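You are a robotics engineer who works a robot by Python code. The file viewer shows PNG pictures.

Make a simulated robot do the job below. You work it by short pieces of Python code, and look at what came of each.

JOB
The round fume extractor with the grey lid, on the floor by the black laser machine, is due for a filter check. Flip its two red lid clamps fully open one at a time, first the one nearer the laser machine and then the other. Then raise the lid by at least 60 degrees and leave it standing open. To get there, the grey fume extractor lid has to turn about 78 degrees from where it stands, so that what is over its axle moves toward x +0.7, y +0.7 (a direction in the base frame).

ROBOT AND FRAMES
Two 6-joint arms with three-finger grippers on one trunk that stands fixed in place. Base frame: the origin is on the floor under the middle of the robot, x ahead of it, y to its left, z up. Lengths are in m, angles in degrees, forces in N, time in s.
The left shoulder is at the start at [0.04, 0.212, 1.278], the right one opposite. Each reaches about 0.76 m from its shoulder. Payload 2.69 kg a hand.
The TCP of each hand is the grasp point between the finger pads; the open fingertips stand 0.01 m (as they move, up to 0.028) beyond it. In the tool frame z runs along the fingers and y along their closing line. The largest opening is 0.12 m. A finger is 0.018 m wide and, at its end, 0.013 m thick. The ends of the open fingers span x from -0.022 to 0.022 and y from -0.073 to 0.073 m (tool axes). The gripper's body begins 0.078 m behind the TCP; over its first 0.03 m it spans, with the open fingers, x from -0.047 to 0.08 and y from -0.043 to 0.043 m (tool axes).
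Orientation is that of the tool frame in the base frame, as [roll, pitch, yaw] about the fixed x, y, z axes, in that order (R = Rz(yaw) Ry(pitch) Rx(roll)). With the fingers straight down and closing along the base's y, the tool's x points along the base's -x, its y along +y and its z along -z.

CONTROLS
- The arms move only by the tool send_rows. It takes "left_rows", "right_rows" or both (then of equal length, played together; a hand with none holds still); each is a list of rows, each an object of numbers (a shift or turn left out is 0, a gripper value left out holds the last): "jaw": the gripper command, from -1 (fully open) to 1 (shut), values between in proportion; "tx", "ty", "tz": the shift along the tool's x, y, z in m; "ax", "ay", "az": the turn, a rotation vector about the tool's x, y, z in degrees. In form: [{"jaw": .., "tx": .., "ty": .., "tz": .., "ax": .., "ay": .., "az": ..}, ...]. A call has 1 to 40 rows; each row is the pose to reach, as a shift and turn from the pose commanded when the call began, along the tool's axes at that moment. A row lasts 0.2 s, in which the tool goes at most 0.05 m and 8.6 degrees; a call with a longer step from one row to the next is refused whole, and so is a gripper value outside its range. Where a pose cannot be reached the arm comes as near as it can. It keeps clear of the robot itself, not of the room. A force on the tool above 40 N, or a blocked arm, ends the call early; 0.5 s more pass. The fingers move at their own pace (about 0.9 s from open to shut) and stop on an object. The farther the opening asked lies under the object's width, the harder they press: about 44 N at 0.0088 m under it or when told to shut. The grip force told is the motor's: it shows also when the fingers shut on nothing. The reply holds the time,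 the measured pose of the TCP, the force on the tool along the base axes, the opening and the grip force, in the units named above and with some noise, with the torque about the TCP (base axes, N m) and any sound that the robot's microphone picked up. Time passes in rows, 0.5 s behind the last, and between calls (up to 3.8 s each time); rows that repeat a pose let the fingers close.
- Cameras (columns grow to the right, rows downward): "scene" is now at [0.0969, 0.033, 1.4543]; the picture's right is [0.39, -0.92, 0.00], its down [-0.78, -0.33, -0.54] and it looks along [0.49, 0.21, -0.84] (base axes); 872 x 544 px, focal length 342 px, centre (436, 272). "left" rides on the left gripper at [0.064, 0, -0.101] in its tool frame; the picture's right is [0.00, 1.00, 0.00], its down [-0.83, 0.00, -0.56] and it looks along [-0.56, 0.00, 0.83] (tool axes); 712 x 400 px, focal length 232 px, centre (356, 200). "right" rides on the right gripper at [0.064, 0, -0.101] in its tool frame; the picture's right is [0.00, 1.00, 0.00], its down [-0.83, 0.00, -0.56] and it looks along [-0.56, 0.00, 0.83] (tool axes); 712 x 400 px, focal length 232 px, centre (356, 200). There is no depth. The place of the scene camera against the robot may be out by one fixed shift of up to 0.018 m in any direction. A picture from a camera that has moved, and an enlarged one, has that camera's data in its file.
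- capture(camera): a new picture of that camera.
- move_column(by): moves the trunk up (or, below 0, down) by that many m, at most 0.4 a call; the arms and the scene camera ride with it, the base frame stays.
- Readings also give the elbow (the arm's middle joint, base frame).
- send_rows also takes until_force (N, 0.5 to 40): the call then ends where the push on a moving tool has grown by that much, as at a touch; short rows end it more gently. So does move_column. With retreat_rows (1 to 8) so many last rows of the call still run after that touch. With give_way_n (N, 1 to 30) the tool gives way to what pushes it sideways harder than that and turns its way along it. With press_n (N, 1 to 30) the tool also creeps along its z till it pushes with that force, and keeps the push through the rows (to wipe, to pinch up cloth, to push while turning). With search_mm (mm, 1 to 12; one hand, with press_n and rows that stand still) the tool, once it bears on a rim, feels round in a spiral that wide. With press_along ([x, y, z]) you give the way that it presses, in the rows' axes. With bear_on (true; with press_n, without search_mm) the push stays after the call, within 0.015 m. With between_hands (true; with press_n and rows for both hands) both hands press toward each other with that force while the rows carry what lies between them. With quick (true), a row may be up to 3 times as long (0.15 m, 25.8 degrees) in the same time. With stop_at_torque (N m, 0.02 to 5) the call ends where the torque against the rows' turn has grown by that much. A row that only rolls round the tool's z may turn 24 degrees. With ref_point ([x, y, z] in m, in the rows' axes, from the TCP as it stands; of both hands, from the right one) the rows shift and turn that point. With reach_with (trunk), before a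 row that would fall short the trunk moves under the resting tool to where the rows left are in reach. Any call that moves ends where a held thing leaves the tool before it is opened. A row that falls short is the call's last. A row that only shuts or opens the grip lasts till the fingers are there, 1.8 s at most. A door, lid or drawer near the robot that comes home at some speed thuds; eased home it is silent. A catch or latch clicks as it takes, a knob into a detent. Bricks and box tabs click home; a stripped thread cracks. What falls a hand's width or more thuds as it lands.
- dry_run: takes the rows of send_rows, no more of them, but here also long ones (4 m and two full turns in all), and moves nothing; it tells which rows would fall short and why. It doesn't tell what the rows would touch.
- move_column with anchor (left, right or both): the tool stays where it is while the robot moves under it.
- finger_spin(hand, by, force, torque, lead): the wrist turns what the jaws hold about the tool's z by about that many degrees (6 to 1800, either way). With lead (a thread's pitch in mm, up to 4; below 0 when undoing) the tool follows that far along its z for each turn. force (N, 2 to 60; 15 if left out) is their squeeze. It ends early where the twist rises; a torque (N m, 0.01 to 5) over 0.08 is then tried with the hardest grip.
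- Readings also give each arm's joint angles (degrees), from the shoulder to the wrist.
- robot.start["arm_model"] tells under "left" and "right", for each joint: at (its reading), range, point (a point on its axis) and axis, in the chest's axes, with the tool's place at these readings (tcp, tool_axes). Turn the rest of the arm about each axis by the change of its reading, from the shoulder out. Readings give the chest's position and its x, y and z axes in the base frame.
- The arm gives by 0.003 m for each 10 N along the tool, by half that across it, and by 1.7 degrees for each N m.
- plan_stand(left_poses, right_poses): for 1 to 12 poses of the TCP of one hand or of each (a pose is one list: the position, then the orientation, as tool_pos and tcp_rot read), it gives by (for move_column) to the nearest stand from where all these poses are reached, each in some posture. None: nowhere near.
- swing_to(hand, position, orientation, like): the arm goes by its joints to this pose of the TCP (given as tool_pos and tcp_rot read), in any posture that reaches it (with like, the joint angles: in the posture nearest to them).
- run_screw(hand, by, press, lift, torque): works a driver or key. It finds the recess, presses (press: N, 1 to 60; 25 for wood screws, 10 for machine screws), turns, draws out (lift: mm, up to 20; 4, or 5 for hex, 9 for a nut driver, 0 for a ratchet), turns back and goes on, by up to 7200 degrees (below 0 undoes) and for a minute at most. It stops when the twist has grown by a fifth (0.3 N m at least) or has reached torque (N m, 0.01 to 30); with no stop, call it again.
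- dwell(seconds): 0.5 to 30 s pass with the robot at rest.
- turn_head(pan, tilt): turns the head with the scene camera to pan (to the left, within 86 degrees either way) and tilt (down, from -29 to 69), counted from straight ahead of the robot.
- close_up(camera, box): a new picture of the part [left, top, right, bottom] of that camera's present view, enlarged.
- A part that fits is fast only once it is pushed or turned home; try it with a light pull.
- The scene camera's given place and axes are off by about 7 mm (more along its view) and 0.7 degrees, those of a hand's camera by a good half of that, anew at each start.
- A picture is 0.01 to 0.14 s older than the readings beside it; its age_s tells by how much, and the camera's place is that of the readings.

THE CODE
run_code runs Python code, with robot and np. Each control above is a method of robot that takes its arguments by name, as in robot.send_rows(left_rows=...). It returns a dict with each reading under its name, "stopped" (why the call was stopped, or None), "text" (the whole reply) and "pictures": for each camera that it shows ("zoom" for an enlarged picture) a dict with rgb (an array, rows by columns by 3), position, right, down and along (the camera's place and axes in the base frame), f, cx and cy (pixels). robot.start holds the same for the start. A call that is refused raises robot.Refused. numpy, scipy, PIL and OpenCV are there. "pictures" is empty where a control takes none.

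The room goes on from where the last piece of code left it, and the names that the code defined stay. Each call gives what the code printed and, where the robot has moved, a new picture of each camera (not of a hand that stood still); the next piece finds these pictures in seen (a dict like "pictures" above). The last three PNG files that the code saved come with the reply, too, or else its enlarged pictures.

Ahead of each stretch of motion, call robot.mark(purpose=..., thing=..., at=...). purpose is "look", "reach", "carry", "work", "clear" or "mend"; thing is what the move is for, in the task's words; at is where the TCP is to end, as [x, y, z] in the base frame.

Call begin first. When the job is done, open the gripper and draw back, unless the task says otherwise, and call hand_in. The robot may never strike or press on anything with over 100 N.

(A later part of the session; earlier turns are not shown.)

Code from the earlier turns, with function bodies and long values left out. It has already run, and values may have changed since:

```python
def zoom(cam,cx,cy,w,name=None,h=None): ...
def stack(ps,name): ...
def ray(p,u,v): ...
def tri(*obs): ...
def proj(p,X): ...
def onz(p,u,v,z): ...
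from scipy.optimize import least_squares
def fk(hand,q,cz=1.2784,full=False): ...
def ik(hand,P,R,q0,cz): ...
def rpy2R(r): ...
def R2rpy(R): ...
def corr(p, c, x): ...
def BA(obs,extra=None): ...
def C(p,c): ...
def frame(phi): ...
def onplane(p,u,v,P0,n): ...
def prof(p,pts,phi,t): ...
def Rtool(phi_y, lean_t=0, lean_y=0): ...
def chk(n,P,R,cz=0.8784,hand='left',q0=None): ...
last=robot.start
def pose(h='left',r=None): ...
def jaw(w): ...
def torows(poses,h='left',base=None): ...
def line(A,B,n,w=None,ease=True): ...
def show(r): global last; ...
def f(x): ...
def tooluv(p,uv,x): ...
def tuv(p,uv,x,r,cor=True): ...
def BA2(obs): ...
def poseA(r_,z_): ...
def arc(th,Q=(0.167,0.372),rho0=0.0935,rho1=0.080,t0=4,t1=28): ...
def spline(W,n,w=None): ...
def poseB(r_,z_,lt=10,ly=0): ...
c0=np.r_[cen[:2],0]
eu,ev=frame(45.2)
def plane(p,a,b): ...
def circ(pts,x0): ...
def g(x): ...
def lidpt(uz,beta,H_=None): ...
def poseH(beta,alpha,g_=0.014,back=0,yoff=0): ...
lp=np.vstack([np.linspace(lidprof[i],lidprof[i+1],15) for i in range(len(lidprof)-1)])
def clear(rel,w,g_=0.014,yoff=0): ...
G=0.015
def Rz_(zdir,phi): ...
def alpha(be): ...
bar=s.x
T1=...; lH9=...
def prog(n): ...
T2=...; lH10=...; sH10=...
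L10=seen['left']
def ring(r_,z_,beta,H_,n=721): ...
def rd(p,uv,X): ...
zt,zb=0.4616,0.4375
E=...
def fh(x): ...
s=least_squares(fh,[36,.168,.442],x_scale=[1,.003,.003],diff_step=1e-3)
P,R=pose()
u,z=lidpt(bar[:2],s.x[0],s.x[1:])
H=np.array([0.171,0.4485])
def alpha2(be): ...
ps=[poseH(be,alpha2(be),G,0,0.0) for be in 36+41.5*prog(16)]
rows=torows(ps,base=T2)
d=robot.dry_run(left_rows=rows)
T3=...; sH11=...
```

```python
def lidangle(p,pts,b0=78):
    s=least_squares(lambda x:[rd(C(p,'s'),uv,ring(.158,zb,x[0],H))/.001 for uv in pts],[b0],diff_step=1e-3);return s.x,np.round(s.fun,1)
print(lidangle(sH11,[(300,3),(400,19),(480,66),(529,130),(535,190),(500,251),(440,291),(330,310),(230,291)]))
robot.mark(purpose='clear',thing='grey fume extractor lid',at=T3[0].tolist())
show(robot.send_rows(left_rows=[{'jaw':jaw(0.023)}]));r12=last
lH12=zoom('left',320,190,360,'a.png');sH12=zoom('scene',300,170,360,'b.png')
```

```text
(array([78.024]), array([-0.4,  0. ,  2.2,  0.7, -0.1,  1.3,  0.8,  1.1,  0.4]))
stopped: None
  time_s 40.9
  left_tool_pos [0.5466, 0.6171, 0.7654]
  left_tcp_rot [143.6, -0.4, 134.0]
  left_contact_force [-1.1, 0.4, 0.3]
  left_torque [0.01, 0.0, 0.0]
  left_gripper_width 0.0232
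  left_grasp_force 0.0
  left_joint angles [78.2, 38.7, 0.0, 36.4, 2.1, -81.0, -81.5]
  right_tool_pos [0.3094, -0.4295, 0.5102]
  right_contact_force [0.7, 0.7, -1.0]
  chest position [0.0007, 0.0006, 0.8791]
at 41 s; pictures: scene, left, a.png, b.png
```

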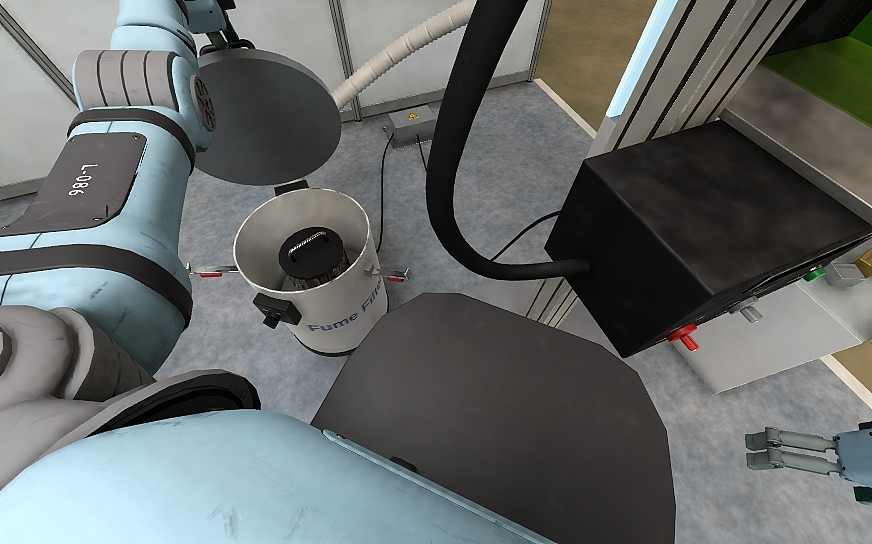

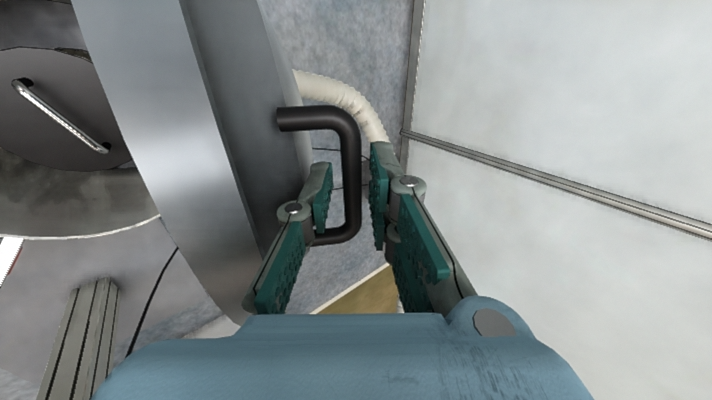

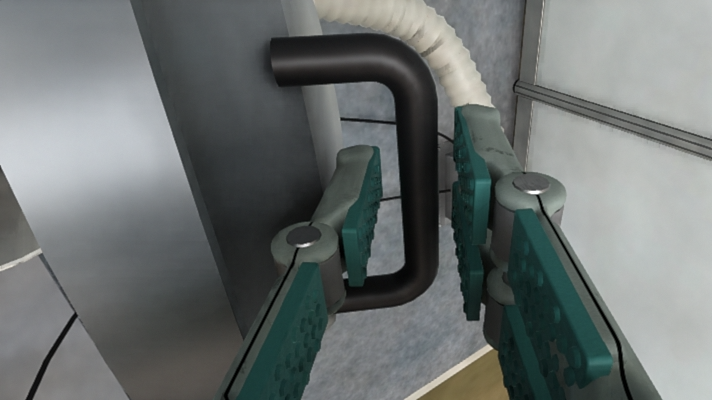

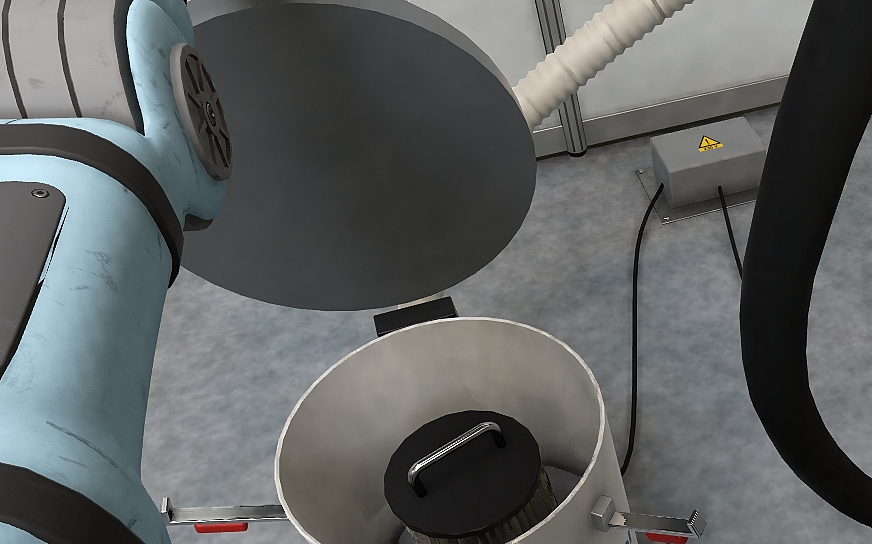

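```python
P,R=pose()
W=[(P,R),(P+R@np.array([0,0.002,-0.025]),Rtool(45,0,39)),(P+R@np.array([0,0.012,-0.09]),Rtool(45,0,50)),(np.array([0.42,0.485,0.885]),Rtool(45,0,66))]
ps=spline(W,12)
lp2=np.vstack([np.linspace((0.158,zb),(-.158,zb),40),np.linspace((-.158,zb),(-.158,zt),6),lp]);lp2=np.array([lidpt(x,78) for x in lp2]);bb=lidpt(bar[:2],78)
ps=[(p[0],p[1],0.12 if i>=7 else None) for i,p in enumerate(ps)]
q=last['left_joint angles'];ok=True
for P_,R_,w in [(P,R,None)]+ps:
    q,e=ik('left',P_,R_,q,0.8788);h=(w or .023)/2;dz=-.018 if w else 0
    outl=np.array([(-h,.028+dz),(-h-.013,.028+dz),(-h-.014,-.012+dz),(-h-.020,-.021+dz),(-h-.020,-.03+dz),(-.042,-.078),(-.05,-.1),(-.06,-.13)])
    pts=np.vstack([np.linspace(outl[i],outl[i+1],8) for i in range(len(outl)-1)]+[[(h,.028),(h,.015)]])
    X=P_+pts[:,:1]*R_[:,1]+pts[:,1:]*R_[:,2];U=np.c_[(X-c0)@eu,X[:,2]]
    c1=np.linalg.norm(U[:,None]-lp2,axis=2).min();c2=np.linalg.norm(U-bb,axis=1).min()-.0057
    print(P_,q.round(0),round(e,1),round(c1,4),round(c2,4));ok&=e<.5 and c1>.002 and c2>.002
rows=torows(ps);d=robot.dry_run(left_rows=rows);print(d['text'],ok)
if ok and 'every row' in d['text']:
    robot.mark(purpose='clear',thing='grey fume extractor lid',at=ps[-1][0].tolist())
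    show(robot.send_rows(left_rows=rows))
    sH13=zoom('scene',300,170,360,'a.png');sE=zoom('scene',300,265,250,'b.png')
```

```text
[0.5466 0.6171 0.7654] [ 78.  39.   0.  38.   3. -82. -81.] 0.0 0.0039 0.0027
[0.5434 0.614  0.7724] [ 75.  39.   0.  43.   4. -84. -80.] 0.0 0.0044 0.005
[0.5375 0.6081 0.786 ] [ 72.  40.   0.  51.   5. -89. -78.] 0.0 0.0078 0.0095
[0.5303 0.601  0.8076] [ 69.  41.   0.  61.   6. -93. -76.] 0.0 0.0219 0.0275
[0.5239 0.5947 0.8288] [ 67.  42.   0.  69.   7. -95. -74.] 0.0 0.0315 0.0479
[0.516  0.5868 0.8444] [ 64.  43.   0.  77.   8. -97. -72.] 0.0 0.0388 0.0653
[0.5054 0.5759 0.8548] [ 60.  45.   0.  86.   9. -99. -69.] 0.0 0.0456 0.0821
[0.4925 0.5624 0.8643] [  56.   47.    0.   94.   11. -102.  -66.] 0.0 0.0567 0.1011
[0.4774 0.5465 0.8726] [  54.   48.    0.  102.   12. -105.  -63.] 0.0 0.0621 0.14
[0.4602 0.5281 0.8792] [  51.   50.    0.  110.   13. -109.  -59.] 0.0 0.0836 0.1631
[0.441  0.5076 0.8835] [  48.   51.    0.  119.   13. -114.  -56.] 0.0 0.1074 0.1882
[0.4272 0.4928 0.8848] [  45.   54.    0.  125.   15. -115.  -51.] 3.0 0.1242 0.2059
[0.42  0.485 0.885] [  43.   56.    0.  129.   17. -115.  -48.] 5.6 0.1329 0.215
left hand would fall short: row 11, 12 (row 11: joint 5 at its end (1 is at the shoulder); short by 0.009 m and 1.0 degrees; another posture of the arm reaches the last pose; with reach_with the robot looks for a place from which the rows are in reach) False
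at 41 s; pictures: scene
```

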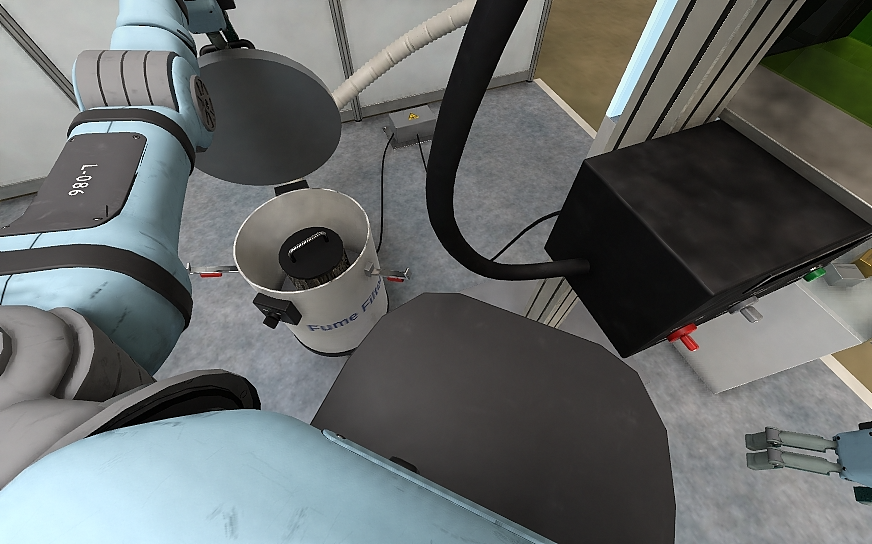

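```python
W[-1]=(np.array([0.425,0.495,0.895]),Rtool(45,0,75))
ps=spline(W,12);ps=[(p[0],p[1],0.12 if i>=7 else None) for i,p in enumerate(ps)]
rows=torows(ps);d=robot.dry_run(left_rows=rows);print(d['text'],[{k:round(v,4) for k,v in r_.items()} for r_ in rows[:3]])
if 'every row' in d['text']:
    robot.mark(purpose='clear',thing='grey fume extractor lid',at=ps[-1][0].tolist())
    show(robot.send_rows(left_rows=rows))
    sH13=zoom('scene',300,170,360,'a.png');sE=zoom('scene',300,265,250,'b.png')
```

```text
every row is in reach [{'tx': 0.0, 'ty': 0.0006, 'tz': -0.0087, 'ax': -0.8624, 'ay': 0.1046, 'az': -0.3693}, {'tx': -0.0, 'ty': 0.0021, 'tz': -0.0254, 'ax': -2.6495, 'ay': 0.2994, 'az': -1.0507}, {'tx': 0.0, 'ty': 0.0069, 'tz': -0.0499, 'ax': -6.0206, 'ay': 0.4342, 'az': -1.4424}]
stopped: None
  time_s 43.7
  left_tool_pos [0.4259, 0.4927, 0.8946]
  left_tcp_rot [103.8, 0.9, 136.1]
  left_contact_force [0.1, -0.9, -0.3]
  left_torque [-0.01, 0.01, 0.01]
  left_gripper_width 0.1199
  left_grasp_force 0.1
  left_joint angles [38.9, 52.8, 0.0, 130.8, 4.0, -108.6, -49.4]
  right_tool_pos [0.3094, -0.4295, 0.5102]
  right_contact_force [-0.6, -0.3, 0.3]
  chest position [0.0006, 0.0005, 0.8791]
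at 44 s; pictures: scene, left, a.png, b.png
```

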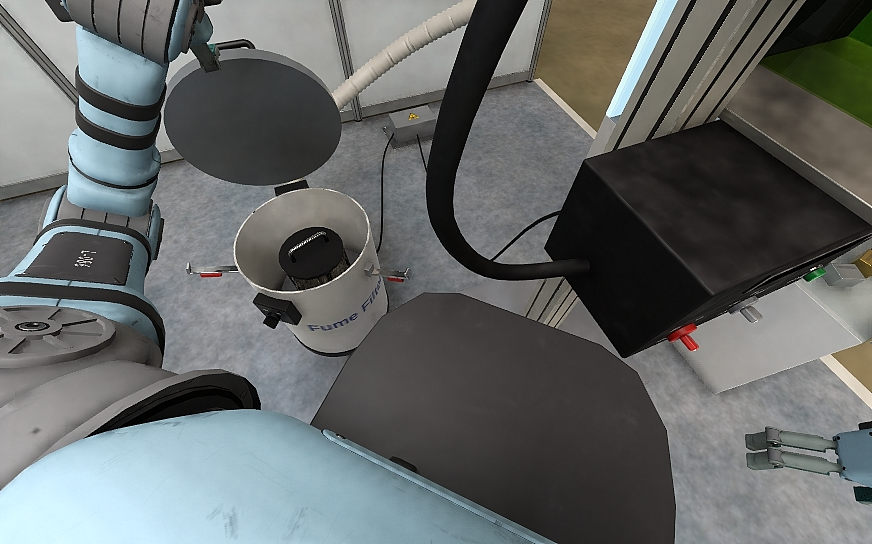

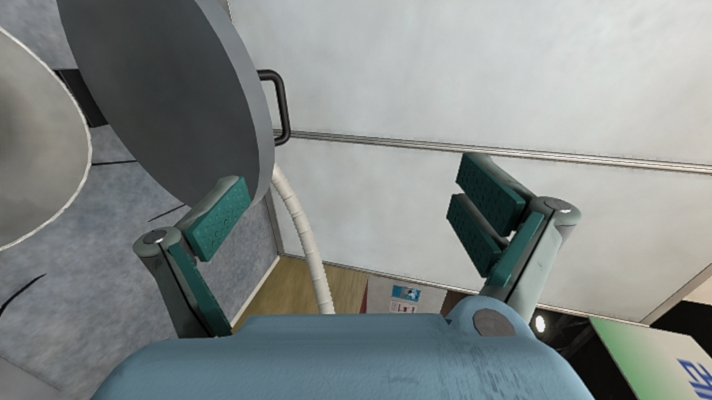

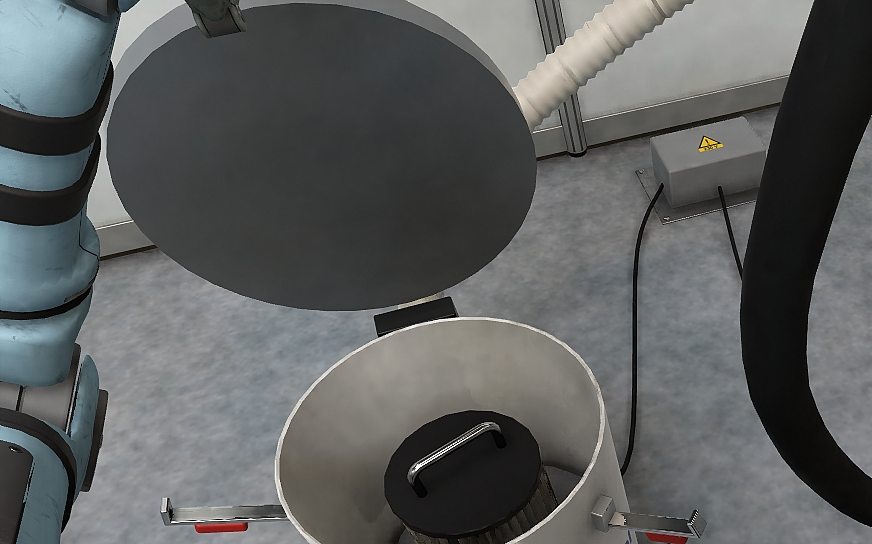

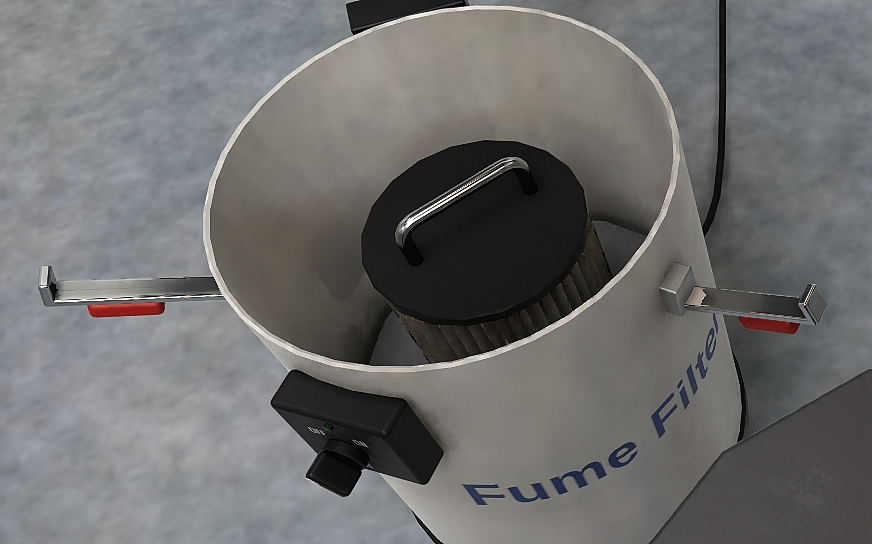

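Request:
hand_in()

```text
Handed in.
```

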